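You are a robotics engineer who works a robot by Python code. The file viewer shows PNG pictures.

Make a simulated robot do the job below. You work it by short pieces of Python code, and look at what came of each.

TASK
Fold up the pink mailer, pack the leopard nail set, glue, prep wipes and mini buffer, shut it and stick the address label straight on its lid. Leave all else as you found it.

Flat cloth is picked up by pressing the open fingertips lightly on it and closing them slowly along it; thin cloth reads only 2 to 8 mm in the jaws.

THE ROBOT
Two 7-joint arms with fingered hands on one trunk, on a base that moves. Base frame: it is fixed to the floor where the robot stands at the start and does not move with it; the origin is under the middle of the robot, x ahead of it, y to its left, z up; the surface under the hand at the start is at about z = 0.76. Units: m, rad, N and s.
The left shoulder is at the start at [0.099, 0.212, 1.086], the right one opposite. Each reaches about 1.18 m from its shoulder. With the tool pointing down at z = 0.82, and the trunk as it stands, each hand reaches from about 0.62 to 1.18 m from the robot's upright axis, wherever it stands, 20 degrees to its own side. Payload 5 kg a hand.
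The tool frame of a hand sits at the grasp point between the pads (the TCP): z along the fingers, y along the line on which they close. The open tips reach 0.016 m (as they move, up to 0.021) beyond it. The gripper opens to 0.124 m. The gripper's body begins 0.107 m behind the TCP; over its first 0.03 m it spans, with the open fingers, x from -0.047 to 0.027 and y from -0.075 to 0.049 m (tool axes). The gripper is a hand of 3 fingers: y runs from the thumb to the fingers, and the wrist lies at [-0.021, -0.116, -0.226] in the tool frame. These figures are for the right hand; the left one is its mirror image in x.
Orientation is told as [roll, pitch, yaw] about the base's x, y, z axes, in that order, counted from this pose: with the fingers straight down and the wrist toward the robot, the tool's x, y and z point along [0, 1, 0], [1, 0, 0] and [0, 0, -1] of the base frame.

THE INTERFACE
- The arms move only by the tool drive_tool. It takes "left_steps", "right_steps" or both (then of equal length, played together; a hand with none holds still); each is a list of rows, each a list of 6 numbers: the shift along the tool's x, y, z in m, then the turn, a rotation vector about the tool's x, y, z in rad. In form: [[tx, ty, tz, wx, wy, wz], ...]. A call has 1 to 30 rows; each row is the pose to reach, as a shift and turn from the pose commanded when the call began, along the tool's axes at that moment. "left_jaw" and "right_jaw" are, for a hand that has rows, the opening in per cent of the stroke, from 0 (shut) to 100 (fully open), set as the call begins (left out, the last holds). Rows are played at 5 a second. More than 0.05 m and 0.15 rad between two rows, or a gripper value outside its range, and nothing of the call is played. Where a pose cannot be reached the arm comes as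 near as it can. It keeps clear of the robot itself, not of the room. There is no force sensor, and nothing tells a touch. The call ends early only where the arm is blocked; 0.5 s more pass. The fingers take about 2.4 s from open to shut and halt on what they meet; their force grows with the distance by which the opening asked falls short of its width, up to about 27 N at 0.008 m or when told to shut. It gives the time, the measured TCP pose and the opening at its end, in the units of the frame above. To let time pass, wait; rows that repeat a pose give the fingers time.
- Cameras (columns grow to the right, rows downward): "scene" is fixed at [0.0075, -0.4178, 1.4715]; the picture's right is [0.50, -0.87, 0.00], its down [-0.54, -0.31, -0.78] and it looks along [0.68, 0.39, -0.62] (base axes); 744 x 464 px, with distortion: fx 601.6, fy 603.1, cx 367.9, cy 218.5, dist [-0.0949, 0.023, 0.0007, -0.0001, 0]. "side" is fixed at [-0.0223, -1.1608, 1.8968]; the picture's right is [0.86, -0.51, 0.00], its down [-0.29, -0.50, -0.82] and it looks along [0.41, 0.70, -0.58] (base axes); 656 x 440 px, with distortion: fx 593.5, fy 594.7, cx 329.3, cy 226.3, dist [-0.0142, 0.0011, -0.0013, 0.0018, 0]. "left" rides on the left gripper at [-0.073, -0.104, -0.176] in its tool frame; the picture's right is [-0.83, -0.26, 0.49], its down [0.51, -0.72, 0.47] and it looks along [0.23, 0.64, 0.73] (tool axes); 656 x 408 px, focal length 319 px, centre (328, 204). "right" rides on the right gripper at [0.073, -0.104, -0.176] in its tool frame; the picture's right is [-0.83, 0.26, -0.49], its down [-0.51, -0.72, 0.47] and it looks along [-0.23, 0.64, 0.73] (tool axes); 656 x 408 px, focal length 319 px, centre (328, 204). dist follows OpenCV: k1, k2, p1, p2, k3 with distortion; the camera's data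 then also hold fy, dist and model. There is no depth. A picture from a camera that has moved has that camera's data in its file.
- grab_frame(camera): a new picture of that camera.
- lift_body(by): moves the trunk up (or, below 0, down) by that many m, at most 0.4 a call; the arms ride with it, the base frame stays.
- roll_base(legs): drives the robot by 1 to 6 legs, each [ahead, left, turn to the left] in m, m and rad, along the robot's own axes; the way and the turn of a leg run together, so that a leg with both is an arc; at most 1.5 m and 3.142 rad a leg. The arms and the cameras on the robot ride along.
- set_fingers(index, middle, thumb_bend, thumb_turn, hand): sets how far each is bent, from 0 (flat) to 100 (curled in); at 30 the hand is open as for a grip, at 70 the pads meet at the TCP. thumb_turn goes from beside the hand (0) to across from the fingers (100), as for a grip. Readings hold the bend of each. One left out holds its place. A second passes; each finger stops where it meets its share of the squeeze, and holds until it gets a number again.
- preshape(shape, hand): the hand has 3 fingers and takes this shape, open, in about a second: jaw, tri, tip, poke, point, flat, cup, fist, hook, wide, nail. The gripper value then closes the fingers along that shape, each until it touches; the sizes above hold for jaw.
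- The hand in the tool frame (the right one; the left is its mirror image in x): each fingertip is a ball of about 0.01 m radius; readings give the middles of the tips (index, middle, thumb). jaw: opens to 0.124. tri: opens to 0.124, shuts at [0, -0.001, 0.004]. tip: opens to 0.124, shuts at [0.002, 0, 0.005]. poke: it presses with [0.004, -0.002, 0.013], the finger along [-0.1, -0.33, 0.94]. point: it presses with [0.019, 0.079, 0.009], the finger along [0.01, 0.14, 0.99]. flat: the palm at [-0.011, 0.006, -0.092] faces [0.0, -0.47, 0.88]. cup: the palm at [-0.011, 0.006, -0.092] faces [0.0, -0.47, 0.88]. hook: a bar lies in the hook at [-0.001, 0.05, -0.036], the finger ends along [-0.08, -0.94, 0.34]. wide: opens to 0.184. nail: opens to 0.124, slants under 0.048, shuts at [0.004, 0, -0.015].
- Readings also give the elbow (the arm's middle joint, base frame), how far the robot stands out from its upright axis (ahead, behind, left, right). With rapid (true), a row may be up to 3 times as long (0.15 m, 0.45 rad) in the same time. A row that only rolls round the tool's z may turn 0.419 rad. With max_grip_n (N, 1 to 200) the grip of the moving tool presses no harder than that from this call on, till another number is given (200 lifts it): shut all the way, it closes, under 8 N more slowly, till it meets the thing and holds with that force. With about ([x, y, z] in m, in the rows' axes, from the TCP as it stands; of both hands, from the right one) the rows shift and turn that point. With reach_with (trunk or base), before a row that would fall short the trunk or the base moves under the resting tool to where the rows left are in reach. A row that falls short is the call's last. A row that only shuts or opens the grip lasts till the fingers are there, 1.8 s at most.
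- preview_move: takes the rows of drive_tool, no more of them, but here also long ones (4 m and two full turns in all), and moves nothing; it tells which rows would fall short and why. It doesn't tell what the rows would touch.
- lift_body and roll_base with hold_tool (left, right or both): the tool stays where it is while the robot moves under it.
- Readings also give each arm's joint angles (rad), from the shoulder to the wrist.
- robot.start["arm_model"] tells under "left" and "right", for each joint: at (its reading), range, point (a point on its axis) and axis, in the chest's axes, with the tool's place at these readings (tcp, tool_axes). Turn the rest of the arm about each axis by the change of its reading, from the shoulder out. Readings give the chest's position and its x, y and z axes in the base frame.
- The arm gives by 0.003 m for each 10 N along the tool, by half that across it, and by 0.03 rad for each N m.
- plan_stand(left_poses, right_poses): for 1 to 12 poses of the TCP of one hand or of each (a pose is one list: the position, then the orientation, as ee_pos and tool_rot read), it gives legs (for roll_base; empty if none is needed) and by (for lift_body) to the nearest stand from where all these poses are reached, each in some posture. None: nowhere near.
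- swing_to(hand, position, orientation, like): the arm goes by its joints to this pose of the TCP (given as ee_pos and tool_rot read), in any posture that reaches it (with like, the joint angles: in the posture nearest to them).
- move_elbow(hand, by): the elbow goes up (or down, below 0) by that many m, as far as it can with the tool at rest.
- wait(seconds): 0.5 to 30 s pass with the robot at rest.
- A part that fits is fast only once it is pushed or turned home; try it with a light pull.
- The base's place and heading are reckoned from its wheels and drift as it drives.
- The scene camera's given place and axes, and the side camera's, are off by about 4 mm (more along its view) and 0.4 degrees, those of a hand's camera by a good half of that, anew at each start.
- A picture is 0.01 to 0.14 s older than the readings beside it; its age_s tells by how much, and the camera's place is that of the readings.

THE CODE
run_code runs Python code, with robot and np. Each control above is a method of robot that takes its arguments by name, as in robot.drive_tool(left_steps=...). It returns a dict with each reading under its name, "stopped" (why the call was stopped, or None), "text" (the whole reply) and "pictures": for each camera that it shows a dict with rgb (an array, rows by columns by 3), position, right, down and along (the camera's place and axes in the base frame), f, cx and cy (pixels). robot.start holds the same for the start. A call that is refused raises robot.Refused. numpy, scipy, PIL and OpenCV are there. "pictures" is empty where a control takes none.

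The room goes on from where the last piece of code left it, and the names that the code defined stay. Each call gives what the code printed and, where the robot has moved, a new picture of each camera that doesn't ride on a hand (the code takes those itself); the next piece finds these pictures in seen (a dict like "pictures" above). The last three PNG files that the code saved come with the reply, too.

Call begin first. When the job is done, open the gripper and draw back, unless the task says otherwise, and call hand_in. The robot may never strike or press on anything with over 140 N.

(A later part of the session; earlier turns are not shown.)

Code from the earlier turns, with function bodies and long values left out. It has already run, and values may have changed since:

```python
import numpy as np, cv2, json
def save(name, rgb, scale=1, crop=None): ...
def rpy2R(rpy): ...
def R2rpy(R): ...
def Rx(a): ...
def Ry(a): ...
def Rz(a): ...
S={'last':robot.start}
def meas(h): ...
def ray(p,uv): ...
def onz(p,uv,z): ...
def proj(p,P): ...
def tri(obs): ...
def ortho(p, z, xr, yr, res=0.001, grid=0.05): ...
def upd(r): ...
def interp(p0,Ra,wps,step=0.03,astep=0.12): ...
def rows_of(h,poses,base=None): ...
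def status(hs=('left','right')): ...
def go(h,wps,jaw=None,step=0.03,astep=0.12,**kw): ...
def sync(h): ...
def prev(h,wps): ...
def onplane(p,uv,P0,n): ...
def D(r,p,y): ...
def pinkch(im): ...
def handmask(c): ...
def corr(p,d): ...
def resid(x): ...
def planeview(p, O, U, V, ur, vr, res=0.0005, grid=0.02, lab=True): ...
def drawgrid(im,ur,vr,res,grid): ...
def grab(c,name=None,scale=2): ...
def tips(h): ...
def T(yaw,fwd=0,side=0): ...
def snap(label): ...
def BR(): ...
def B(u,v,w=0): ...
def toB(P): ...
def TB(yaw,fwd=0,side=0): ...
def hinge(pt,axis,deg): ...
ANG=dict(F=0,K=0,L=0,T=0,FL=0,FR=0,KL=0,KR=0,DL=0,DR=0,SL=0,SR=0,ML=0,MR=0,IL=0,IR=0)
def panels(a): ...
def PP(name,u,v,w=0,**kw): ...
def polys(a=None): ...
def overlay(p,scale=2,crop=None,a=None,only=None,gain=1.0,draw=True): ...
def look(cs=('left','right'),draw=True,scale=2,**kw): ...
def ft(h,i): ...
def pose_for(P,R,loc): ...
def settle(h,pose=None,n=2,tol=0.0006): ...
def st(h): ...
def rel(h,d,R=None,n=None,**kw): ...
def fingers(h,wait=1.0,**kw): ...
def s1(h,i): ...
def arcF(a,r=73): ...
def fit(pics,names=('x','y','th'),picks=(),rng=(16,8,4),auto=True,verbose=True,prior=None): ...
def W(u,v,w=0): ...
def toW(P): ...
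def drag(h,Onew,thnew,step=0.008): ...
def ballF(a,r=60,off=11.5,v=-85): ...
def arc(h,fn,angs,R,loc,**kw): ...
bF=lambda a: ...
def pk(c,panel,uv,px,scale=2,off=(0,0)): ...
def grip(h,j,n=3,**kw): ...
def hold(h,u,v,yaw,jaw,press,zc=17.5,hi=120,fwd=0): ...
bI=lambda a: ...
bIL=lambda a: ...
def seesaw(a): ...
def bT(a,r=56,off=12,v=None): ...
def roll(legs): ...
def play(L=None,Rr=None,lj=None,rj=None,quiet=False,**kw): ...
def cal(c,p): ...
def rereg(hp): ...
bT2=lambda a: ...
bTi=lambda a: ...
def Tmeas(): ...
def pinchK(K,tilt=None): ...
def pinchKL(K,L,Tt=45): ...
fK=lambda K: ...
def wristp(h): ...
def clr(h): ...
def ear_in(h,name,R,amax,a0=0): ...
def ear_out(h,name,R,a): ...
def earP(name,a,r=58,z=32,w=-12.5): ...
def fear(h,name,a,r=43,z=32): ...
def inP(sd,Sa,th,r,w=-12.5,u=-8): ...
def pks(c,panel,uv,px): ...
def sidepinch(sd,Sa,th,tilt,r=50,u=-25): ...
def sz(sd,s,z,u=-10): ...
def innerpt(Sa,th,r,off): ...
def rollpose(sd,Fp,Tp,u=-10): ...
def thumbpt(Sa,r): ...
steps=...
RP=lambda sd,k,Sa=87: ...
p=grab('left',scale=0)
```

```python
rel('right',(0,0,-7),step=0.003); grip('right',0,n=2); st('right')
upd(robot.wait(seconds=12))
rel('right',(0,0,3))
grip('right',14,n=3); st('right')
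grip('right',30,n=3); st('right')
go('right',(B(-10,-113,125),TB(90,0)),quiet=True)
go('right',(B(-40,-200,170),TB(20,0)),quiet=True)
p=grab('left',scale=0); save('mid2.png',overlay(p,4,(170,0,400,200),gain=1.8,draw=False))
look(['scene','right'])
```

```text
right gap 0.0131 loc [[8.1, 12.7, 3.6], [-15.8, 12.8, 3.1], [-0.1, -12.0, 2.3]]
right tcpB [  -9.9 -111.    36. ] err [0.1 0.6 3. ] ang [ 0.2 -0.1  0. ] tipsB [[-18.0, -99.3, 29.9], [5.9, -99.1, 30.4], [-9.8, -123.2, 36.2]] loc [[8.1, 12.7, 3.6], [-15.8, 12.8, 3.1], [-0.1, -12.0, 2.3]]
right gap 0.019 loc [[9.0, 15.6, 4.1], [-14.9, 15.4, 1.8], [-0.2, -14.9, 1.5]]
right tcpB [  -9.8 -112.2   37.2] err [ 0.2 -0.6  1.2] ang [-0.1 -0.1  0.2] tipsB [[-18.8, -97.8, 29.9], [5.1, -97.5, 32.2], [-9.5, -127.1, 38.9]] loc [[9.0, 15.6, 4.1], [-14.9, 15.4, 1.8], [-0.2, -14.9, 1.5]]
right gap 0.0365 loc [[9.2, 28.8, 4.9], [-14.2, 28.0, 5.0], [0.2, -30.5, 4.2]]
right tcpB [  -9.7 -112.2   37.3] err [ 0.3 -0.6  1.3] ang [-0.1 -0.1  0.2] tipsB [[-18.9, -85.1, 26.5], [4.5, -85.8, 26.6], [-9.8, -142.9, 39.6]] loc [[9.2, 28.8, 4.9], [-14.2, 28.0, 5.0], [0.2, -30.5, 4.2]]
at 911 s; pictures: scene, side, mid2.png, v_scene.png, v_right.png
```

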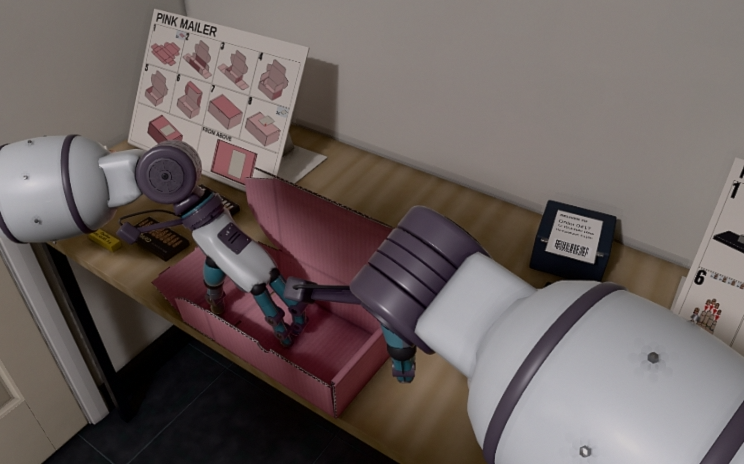

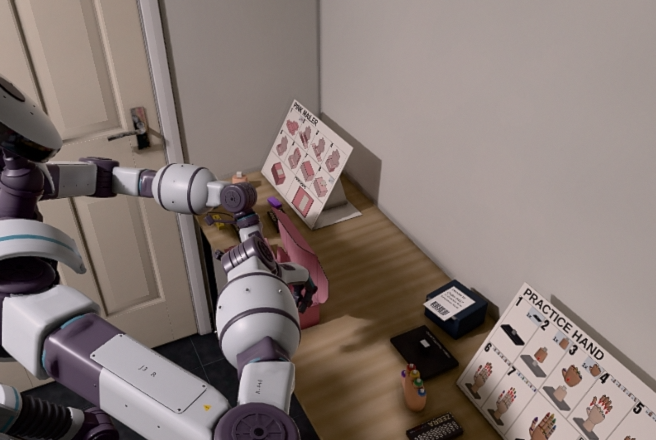

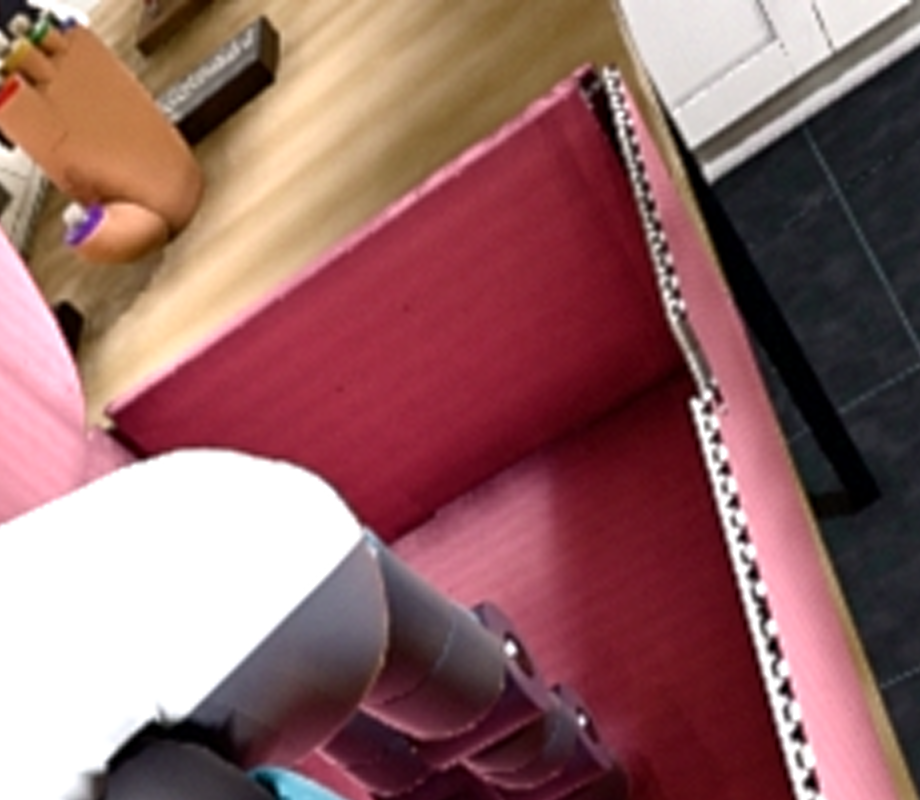

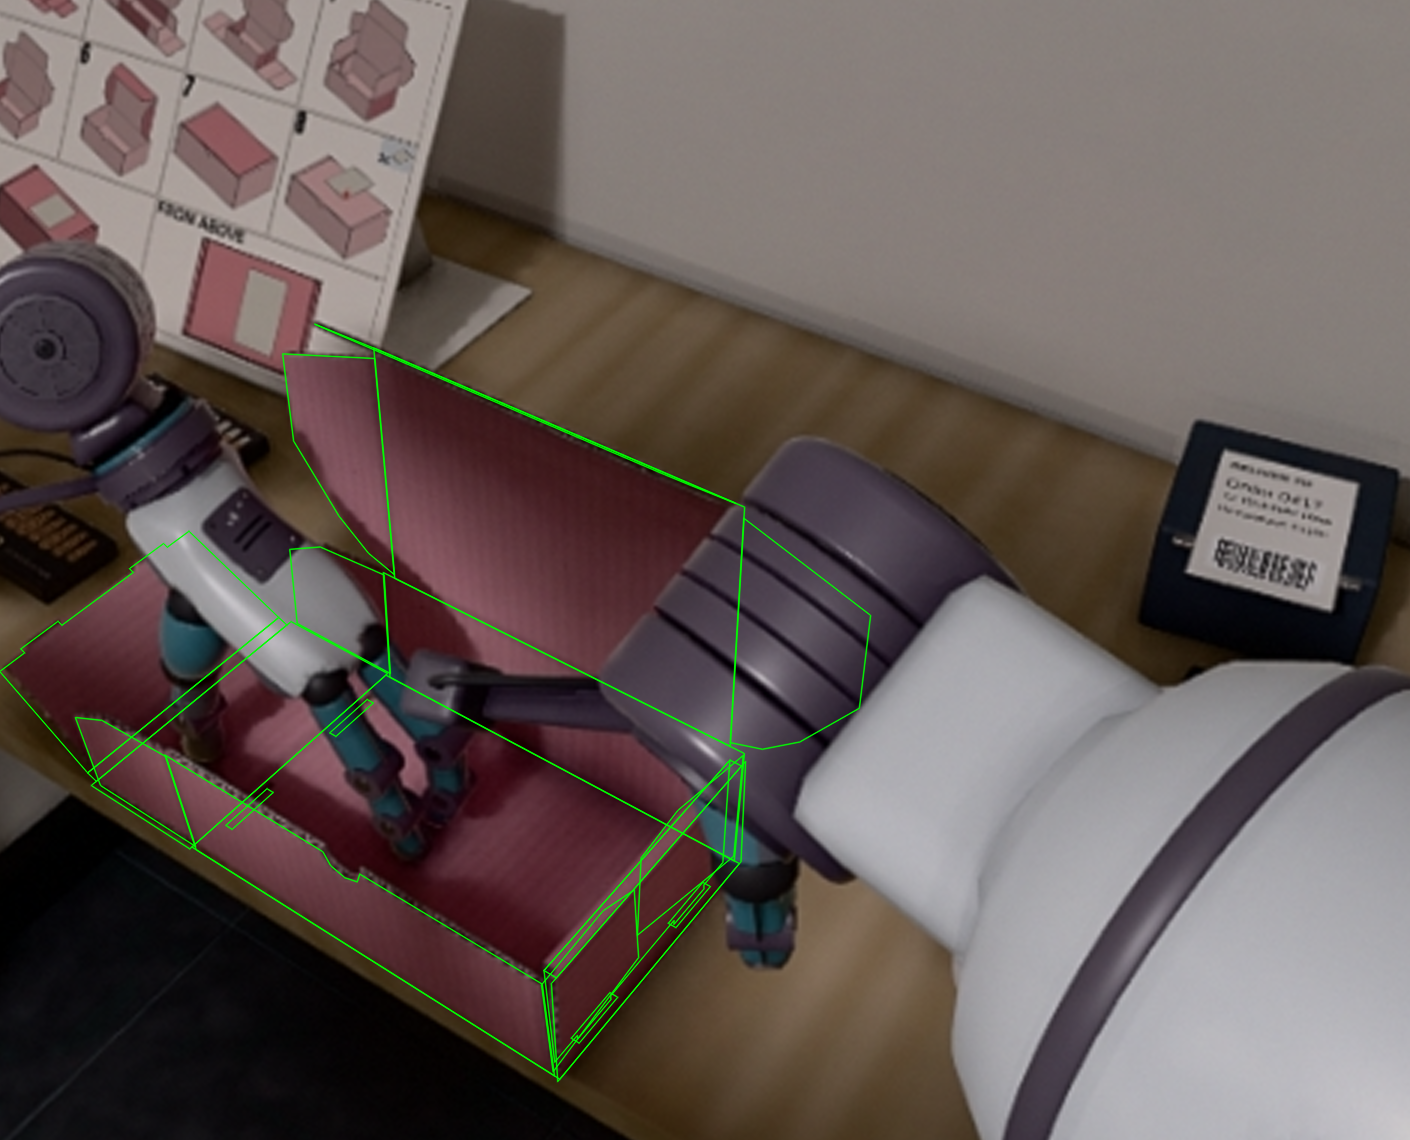

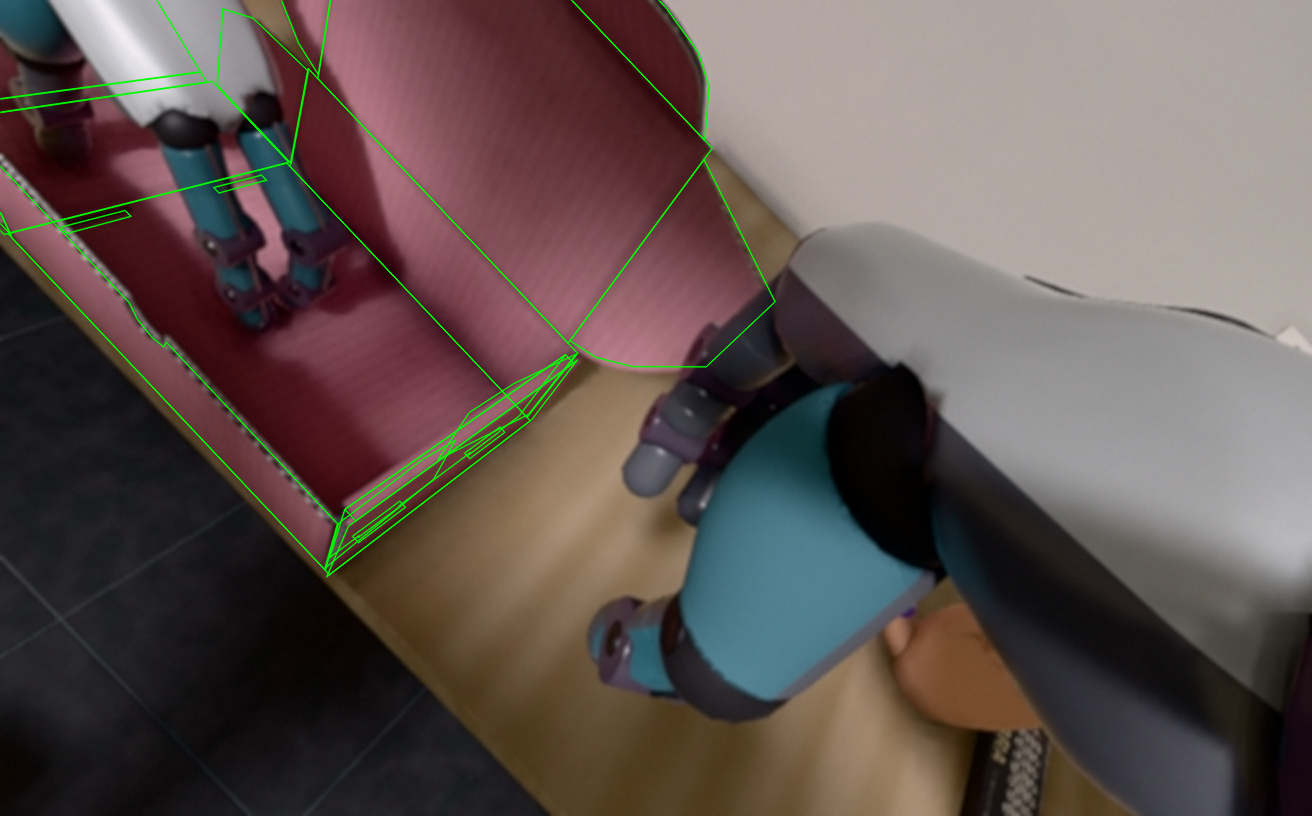

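```python
rel('left',(0,0,25),step=0.01); rel('left',(-8,0,75))
go('left',(B(-70,330,170),TB(-30)),quiet=True); print(S['last']['left_elbow'])
go('right',(B(-70,-130,170),TB(20)),quiet=True)
print(S['last']['robot x, y, heading'],S['last']['stands out'])
roll([[0,-0.15,0]])
st('left'); st('right'); print(S['last']['left_elbow'],S['last']['right_elbow'])
hp=[grab('left',scale=0),grab('right',scale=0)]
rereg(hp)
look(['scene','left','right'])
```

```text
[-0.0308, 0.6211, 1.1892]
[-0.1676, -0.0646, 0.001] [0.684, 0.26, 0.77, 0.665]
None [-0.1636, -0.2147, 0.006]
left tcpB [-58.8 183.5 166.6] err [0. 0. 0.] ang [0. 0. 0.] tipsB [[-4.8, 142.6, 162.2], [6.2, 164.7, 161.7], [-118.1, 217.3, 162.2]] loc [[-8.5, 67.2, 4.8], [16.2, 65.7, 5.2], [-0.3, -68.3, 4.1]]
right tcpB [ -56.1 -275.9  172. ] err [0. 0. 0.] ang [0. 0. 0.] tipsB [[-32.2, -257.3, 167.1], [-24.9, -279.6, 167.0], [-84.8, -286.1, 167.8]] loc [[9.2, 28.8, 4.9], [-14.2, 28.0, 5.0], [0.2, -30.5, 4.2]]
[-0.0319, 0.4697, 1.1884] [0.1978, -0.7953, 1.1477]
fit {'x': 468.5, 'y': -39.0, 'th': -4.8} n {'base': 42, 'F': 29, 'K': 7, 'L': 9, 'T': 12, 'FL': 10, 'KL': 11, 'DL': 15, 'SL': 9, 'IL': 32, 'KR': 5, 'DR': 22, 'SR': 20} med 0.43 picks []
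fit {'x': 466.8, 'y': -40.8, 'th': -4.9} n {'base': 65, 'F': 55, 'L': 1, 'T': 5, 'FL': 8, 'KL': 4, 'DL': 3, 'SL': 9, 'IL': 6, 'FR': 7, 'KR': 9, 'DR': 16, 'SR': 51, 'MR': 19, 'IR': 2, 'K': 9} med 0.61 picks []
shift [-1.6449 -1.8394  0.    ] -0.020498978528749483
at 919 s; pictures: scene, side, v_scene.png, v_left.png, v_right.png
```

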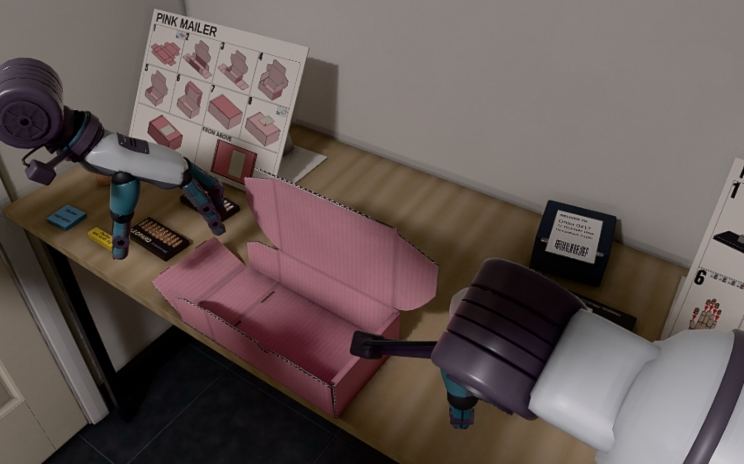

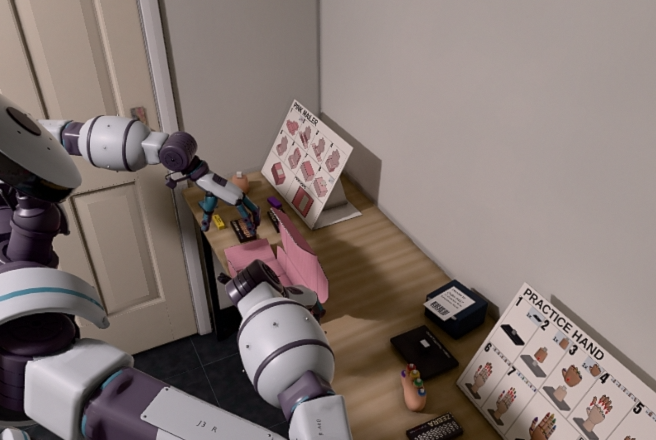

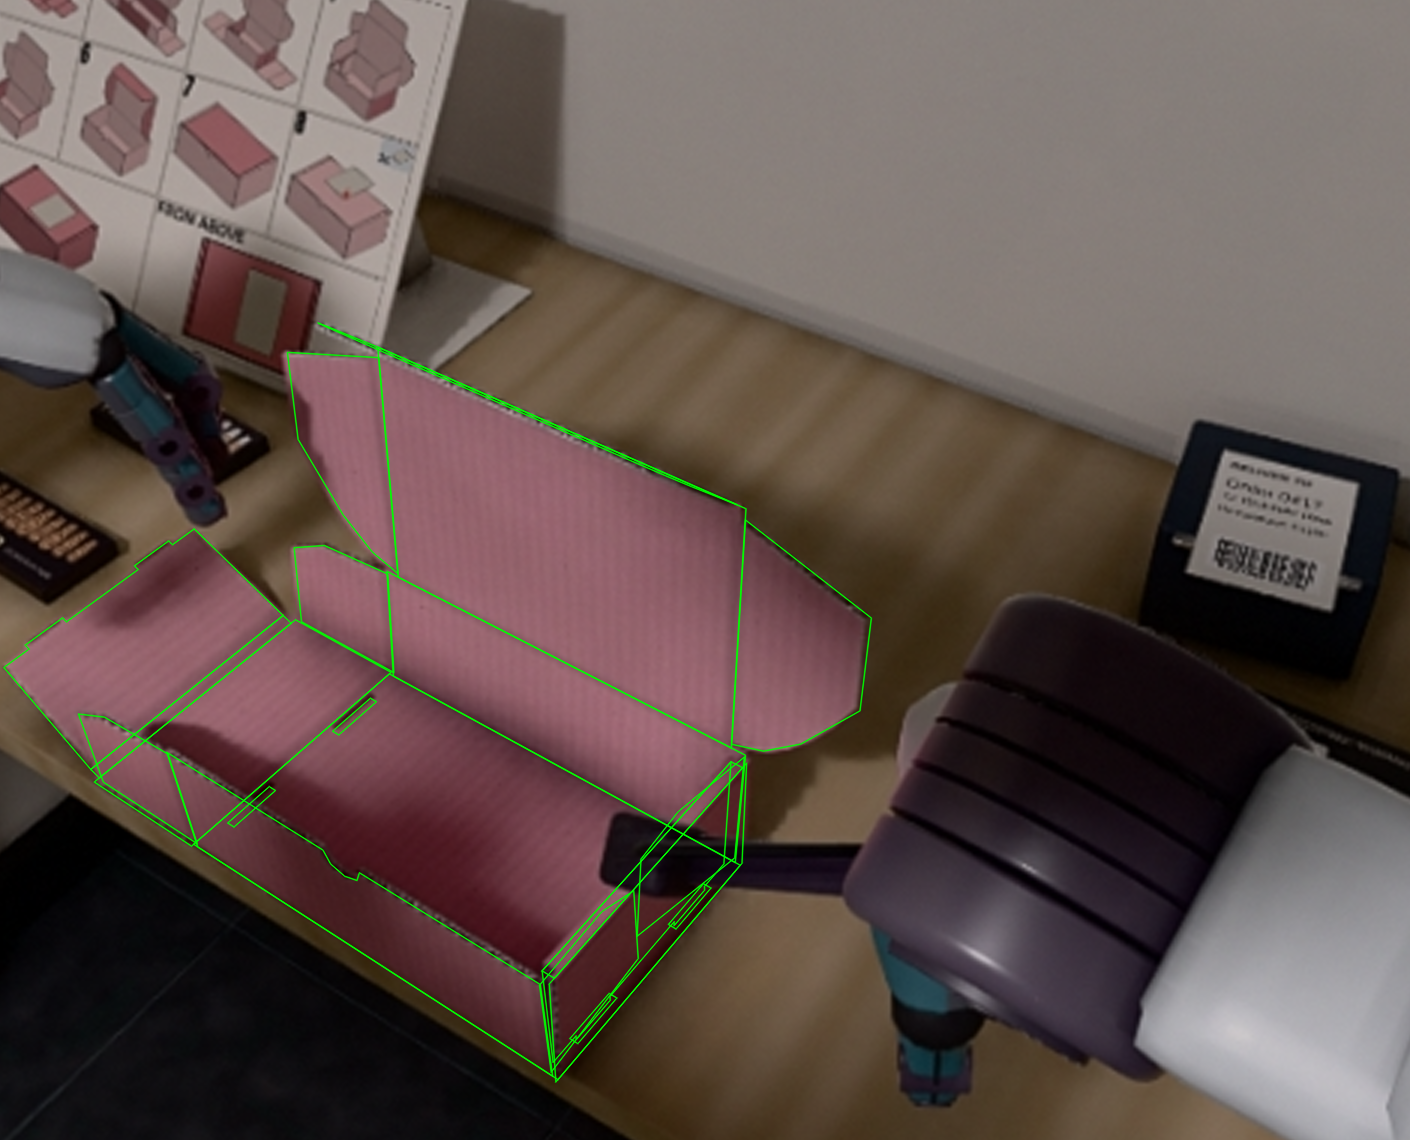

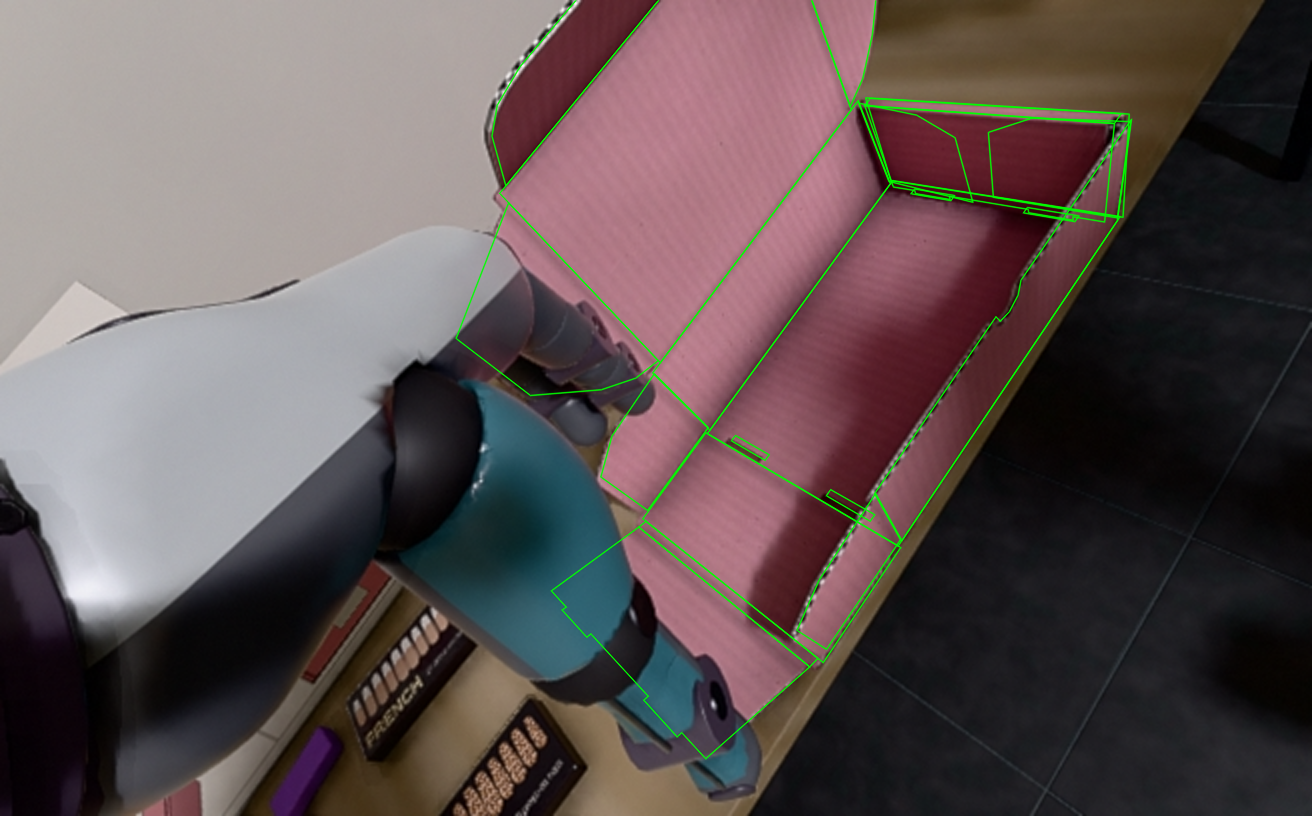

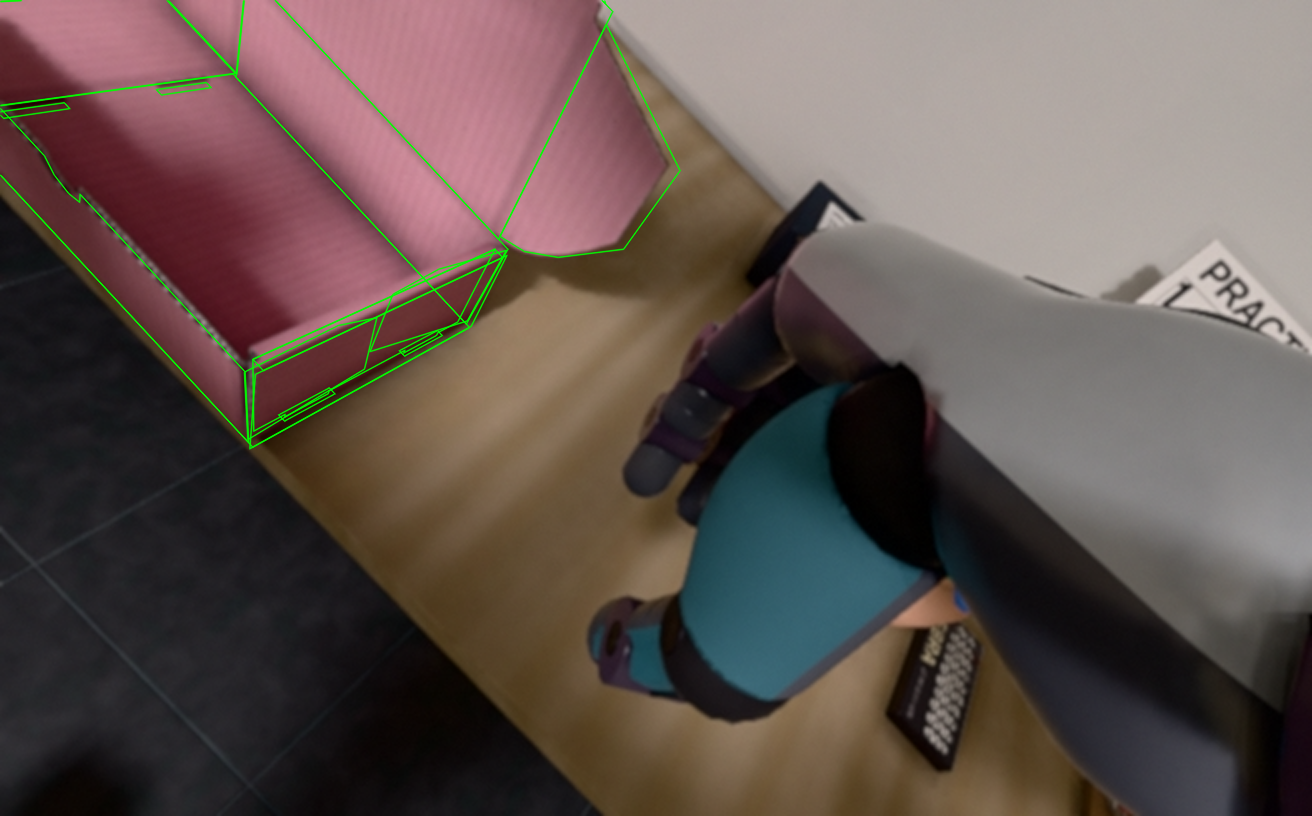

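```python
def ymax(): return round(S['last']['robot x, y, heading'][1]+S['last']['stands out'][2],3)
def rhold(u=-6,v=-36,yaw=50,jaw=86,press=10):
    R=TB(yaw)
    ok=go('right',[(B(-60,-150,125),R),(B(u-18,v-6,100),R)],jaw=48,quiet=True); settle('right',tol=0.002)
    ok=ok and go('right',[(B(u-18,v-6,60),R),(B(u,v,36),R)],step=0.02,quiet=True)
    if not ok: return False
    grip('right',jaw,n=3); settle('right',tol=0.0015)
    ok=go('right',(B(u,v,17.5-press),R),step=0.004,quiet=True); st('right'); return ok
go('left',(B(-40,260,170),TB(-50)),quiet=True); print(ymax())
print(rhold())
go('left',(B(30,300,170),TB(-90,-20,12)),quiet=True); print(ymax(),S['last']['left_elbow'])
upd(robot.preshape(shape='flat',hand='left')); 
fingers('left',2.5,index=8,middle=90); sync('left'); st('left')
look(['scene','side','right'])
```

```text
0.548
right gap 0.1076 loc [[7.8, 63.4, 4.4], [-14.6, 63.1, 5.2], [0.2, -64.5, 4.3]]
right tcpB [ -5.7 -36.3  16.5] err [ 0.3 -0.3  9. ] ang [ 0.4 -0.9  0. ] tipsB [[29.1, 17.3, 13.1], [46.0, 1.3, 12.8], [-47.9, -85.7, 12.1]] loc [[7.8, 63.4, 4.4], [-15.4, 61.9, 4.8], [0.6, -65.0, 3.4]]
True
0.514 [0.0867, 0.4329, 1.1178]
left bend [7.0, 85.0, 33.0, 14.0] loc [[-14.0, 107.8, -17.7], [14.3, -18.9, -30.8], [-50.8, 68.8, -57.5]]
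left tcpB [ 29.6 299.9 170.8] err [0. 0. 0.] ang [0. 0. 0.] tipsB [[12.3, 193.8, 147.2], [37.3, 306.3, 208.4], [-31.9, 219.5, 190.2]] loc [[-14.0, 107.8, -17.7], [14.3, -18.9, -30.8], [-50.8, 68.8, -57.5]]
at 937 s; pictures: scene, side, v_scene.png, v_side.png, v_right.png
```

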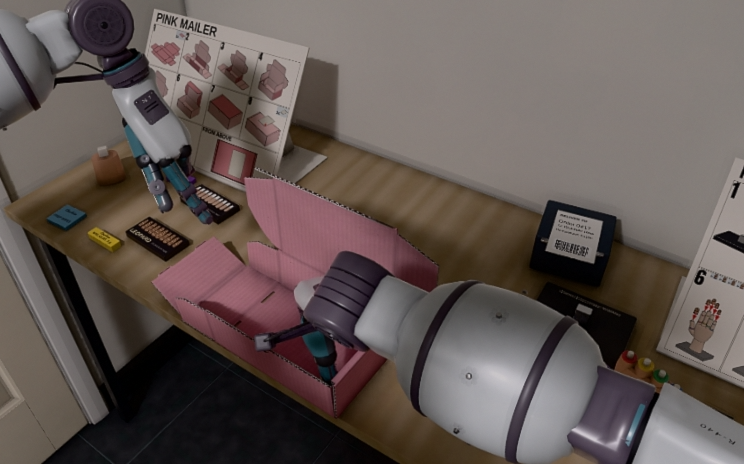

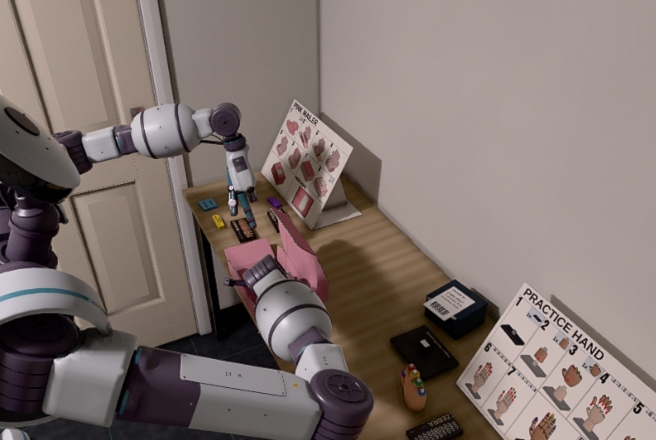

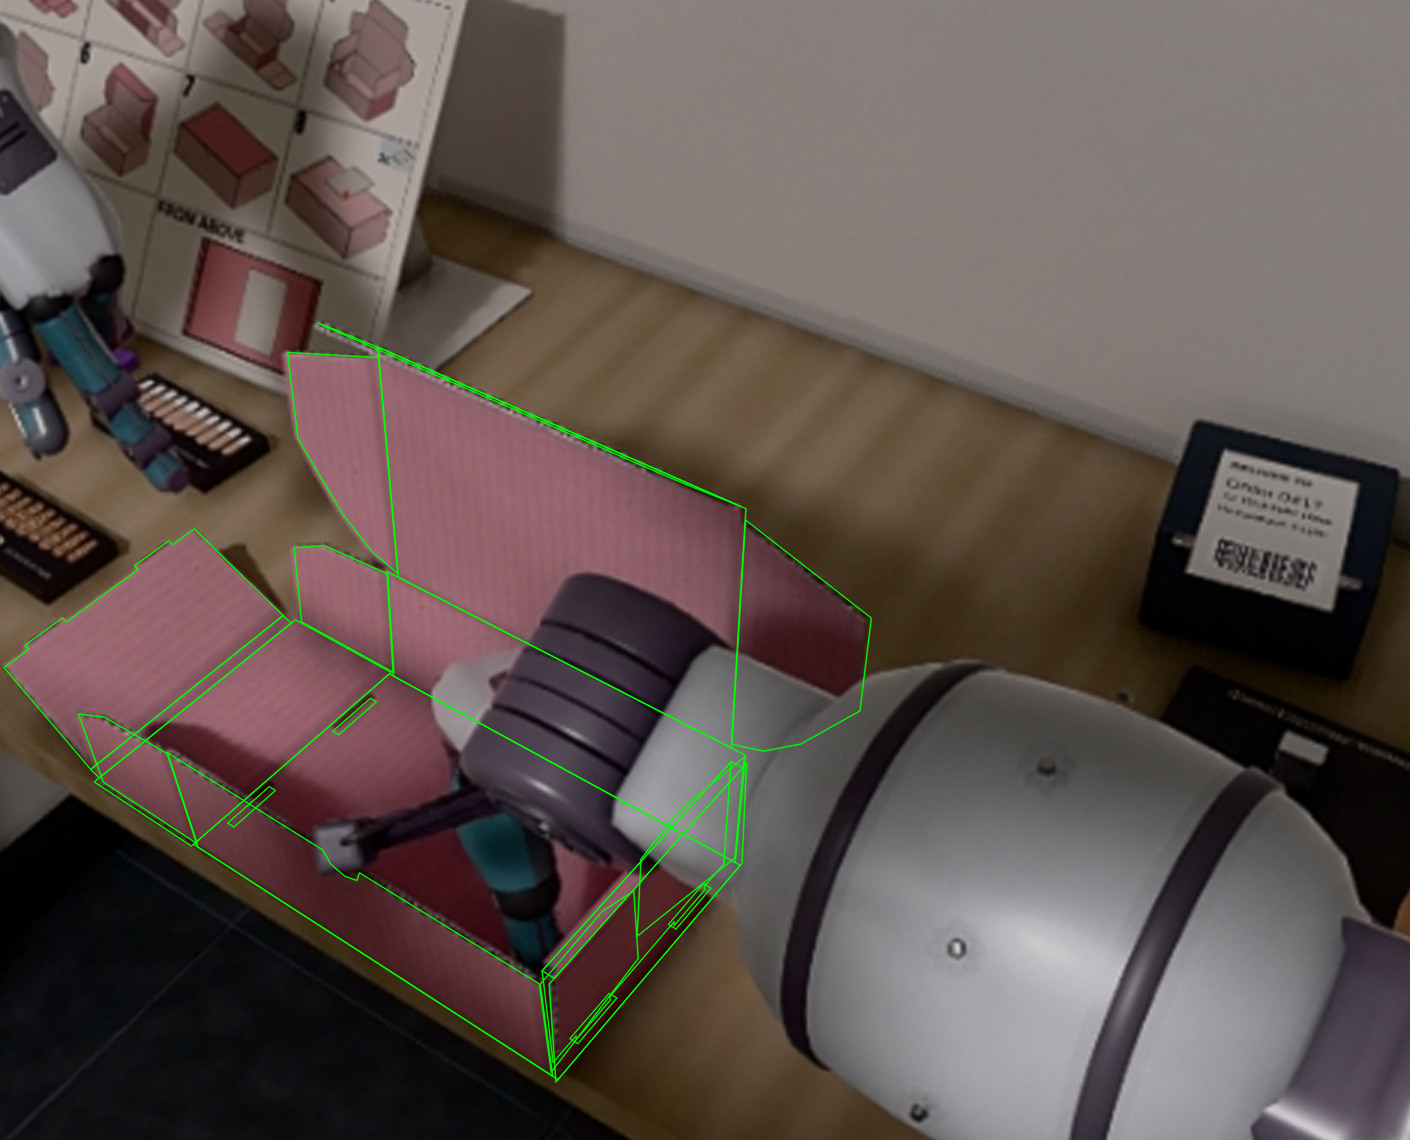

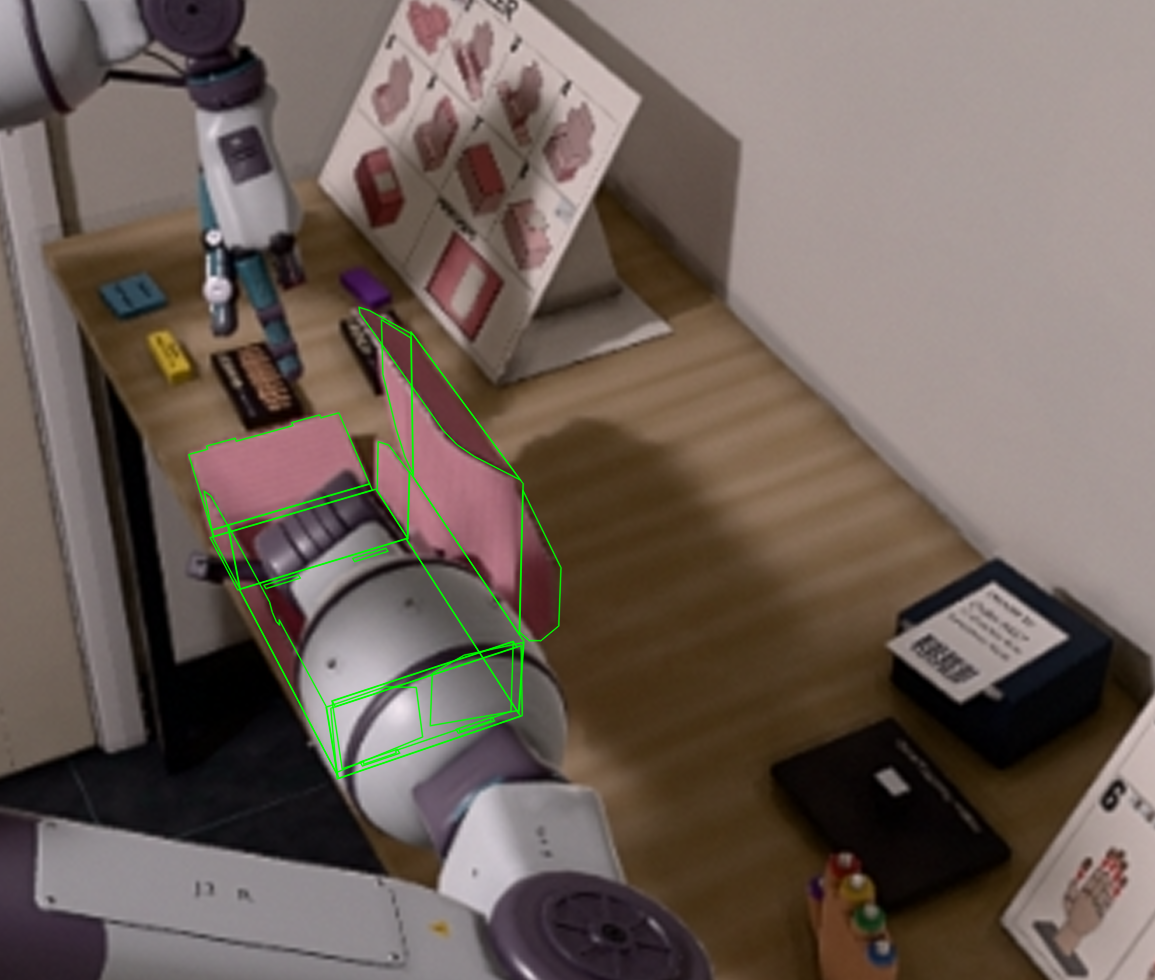

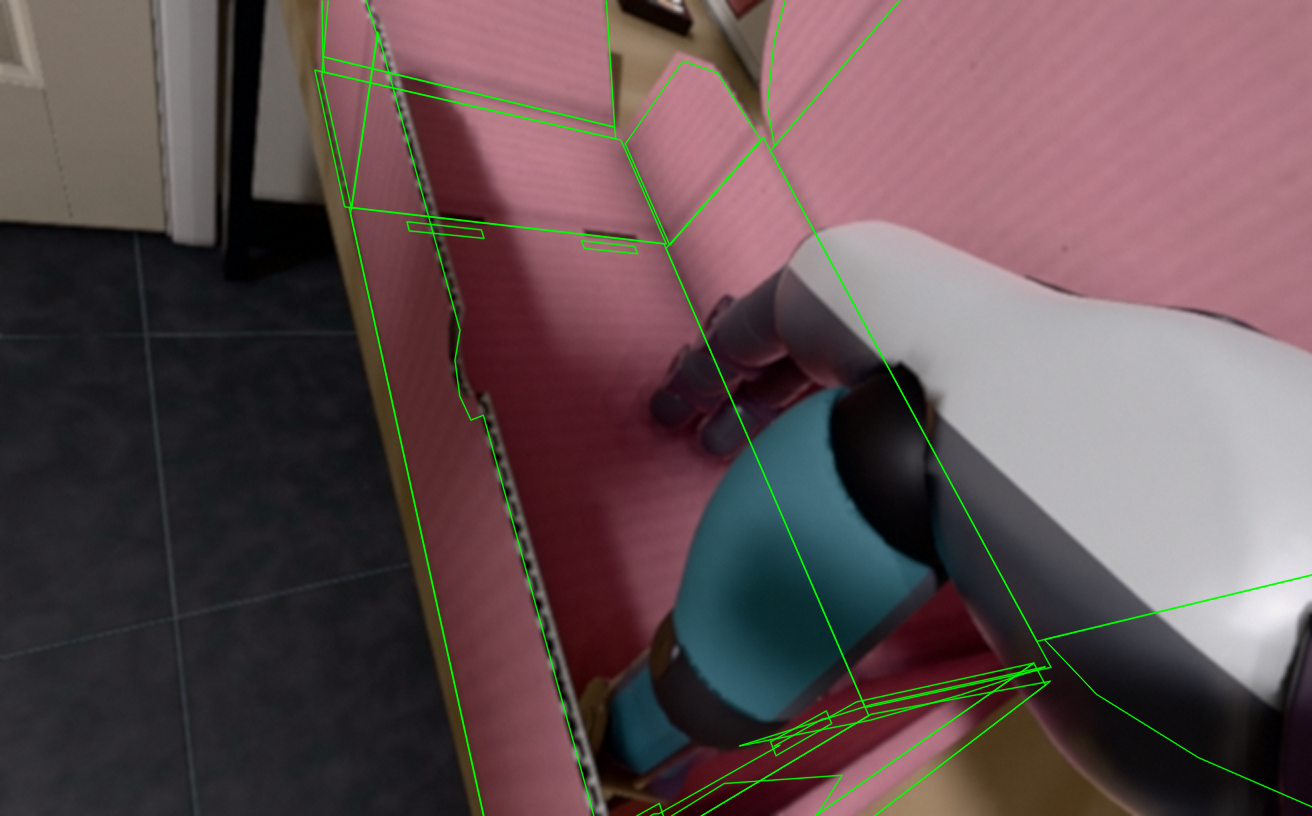

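```python
def earP(name,a,r=55,z=38,w=-12.5):
    su=1 if name[0]=='K' else -1; sv=1 if name[1]=='L' else -1
    return PP(name,su*(74+z),sv*(112+r),w,**{name:a})
Re=TB(-90,-20,12); loc=ft('left',0)
P0=earP('KL',0,w=-28)
t=prev('left',[pose_for(P0+BR()@np.array([0,0.04,0.09]),Re,loc),pose_for(P0,Re,loc),pose_for(earP('KL',60),Re,loc),pose_for(earP('KL',128),Re,loc)]); print(t)
if 'every row' in t:
    ear_in('left','KL',Re,128); st('right'); print(ymax())
    p=grab('right',scale=0); save('mid.png',overlay(p,2))
    upd(robot.wait(seconds=1))
    ear_out('left','KL',Re,128); print(ymax())
    ANG['KL']=93
    look(['scene','right'])
```

```text
every row is in reach
left fingertips at the last pose, as now bent (base frame): [[0.5, 0.044, 0.803], [0.534, 0.154, 0.863], [0.458, 0.073, 0.845]]
left cmd tip [14.8 64.1 56.7] tip [17.1 65.2 59. ] err [2.3 1.1 2.1] loc [-20. 125. -42.]
right tcpB [ -5.9 -36.2  15.9] err [ 0.1 -0.2  8.4] ang [ 0.4 -1.  -0.1] tipsB [[27.7, 16.1, 12.3], [45.9, 1.0, 13.3], [-46.4, -86.8, 11.4]] loc [[8.0, 61.6, 4.7], [-15.7, 61.8, 3.8], [-1.5, -64.9, 3.3]]
0.483
0.502
at 949 s; pictures: scene, side, mid.png, v_scene.png, v_right.png
```

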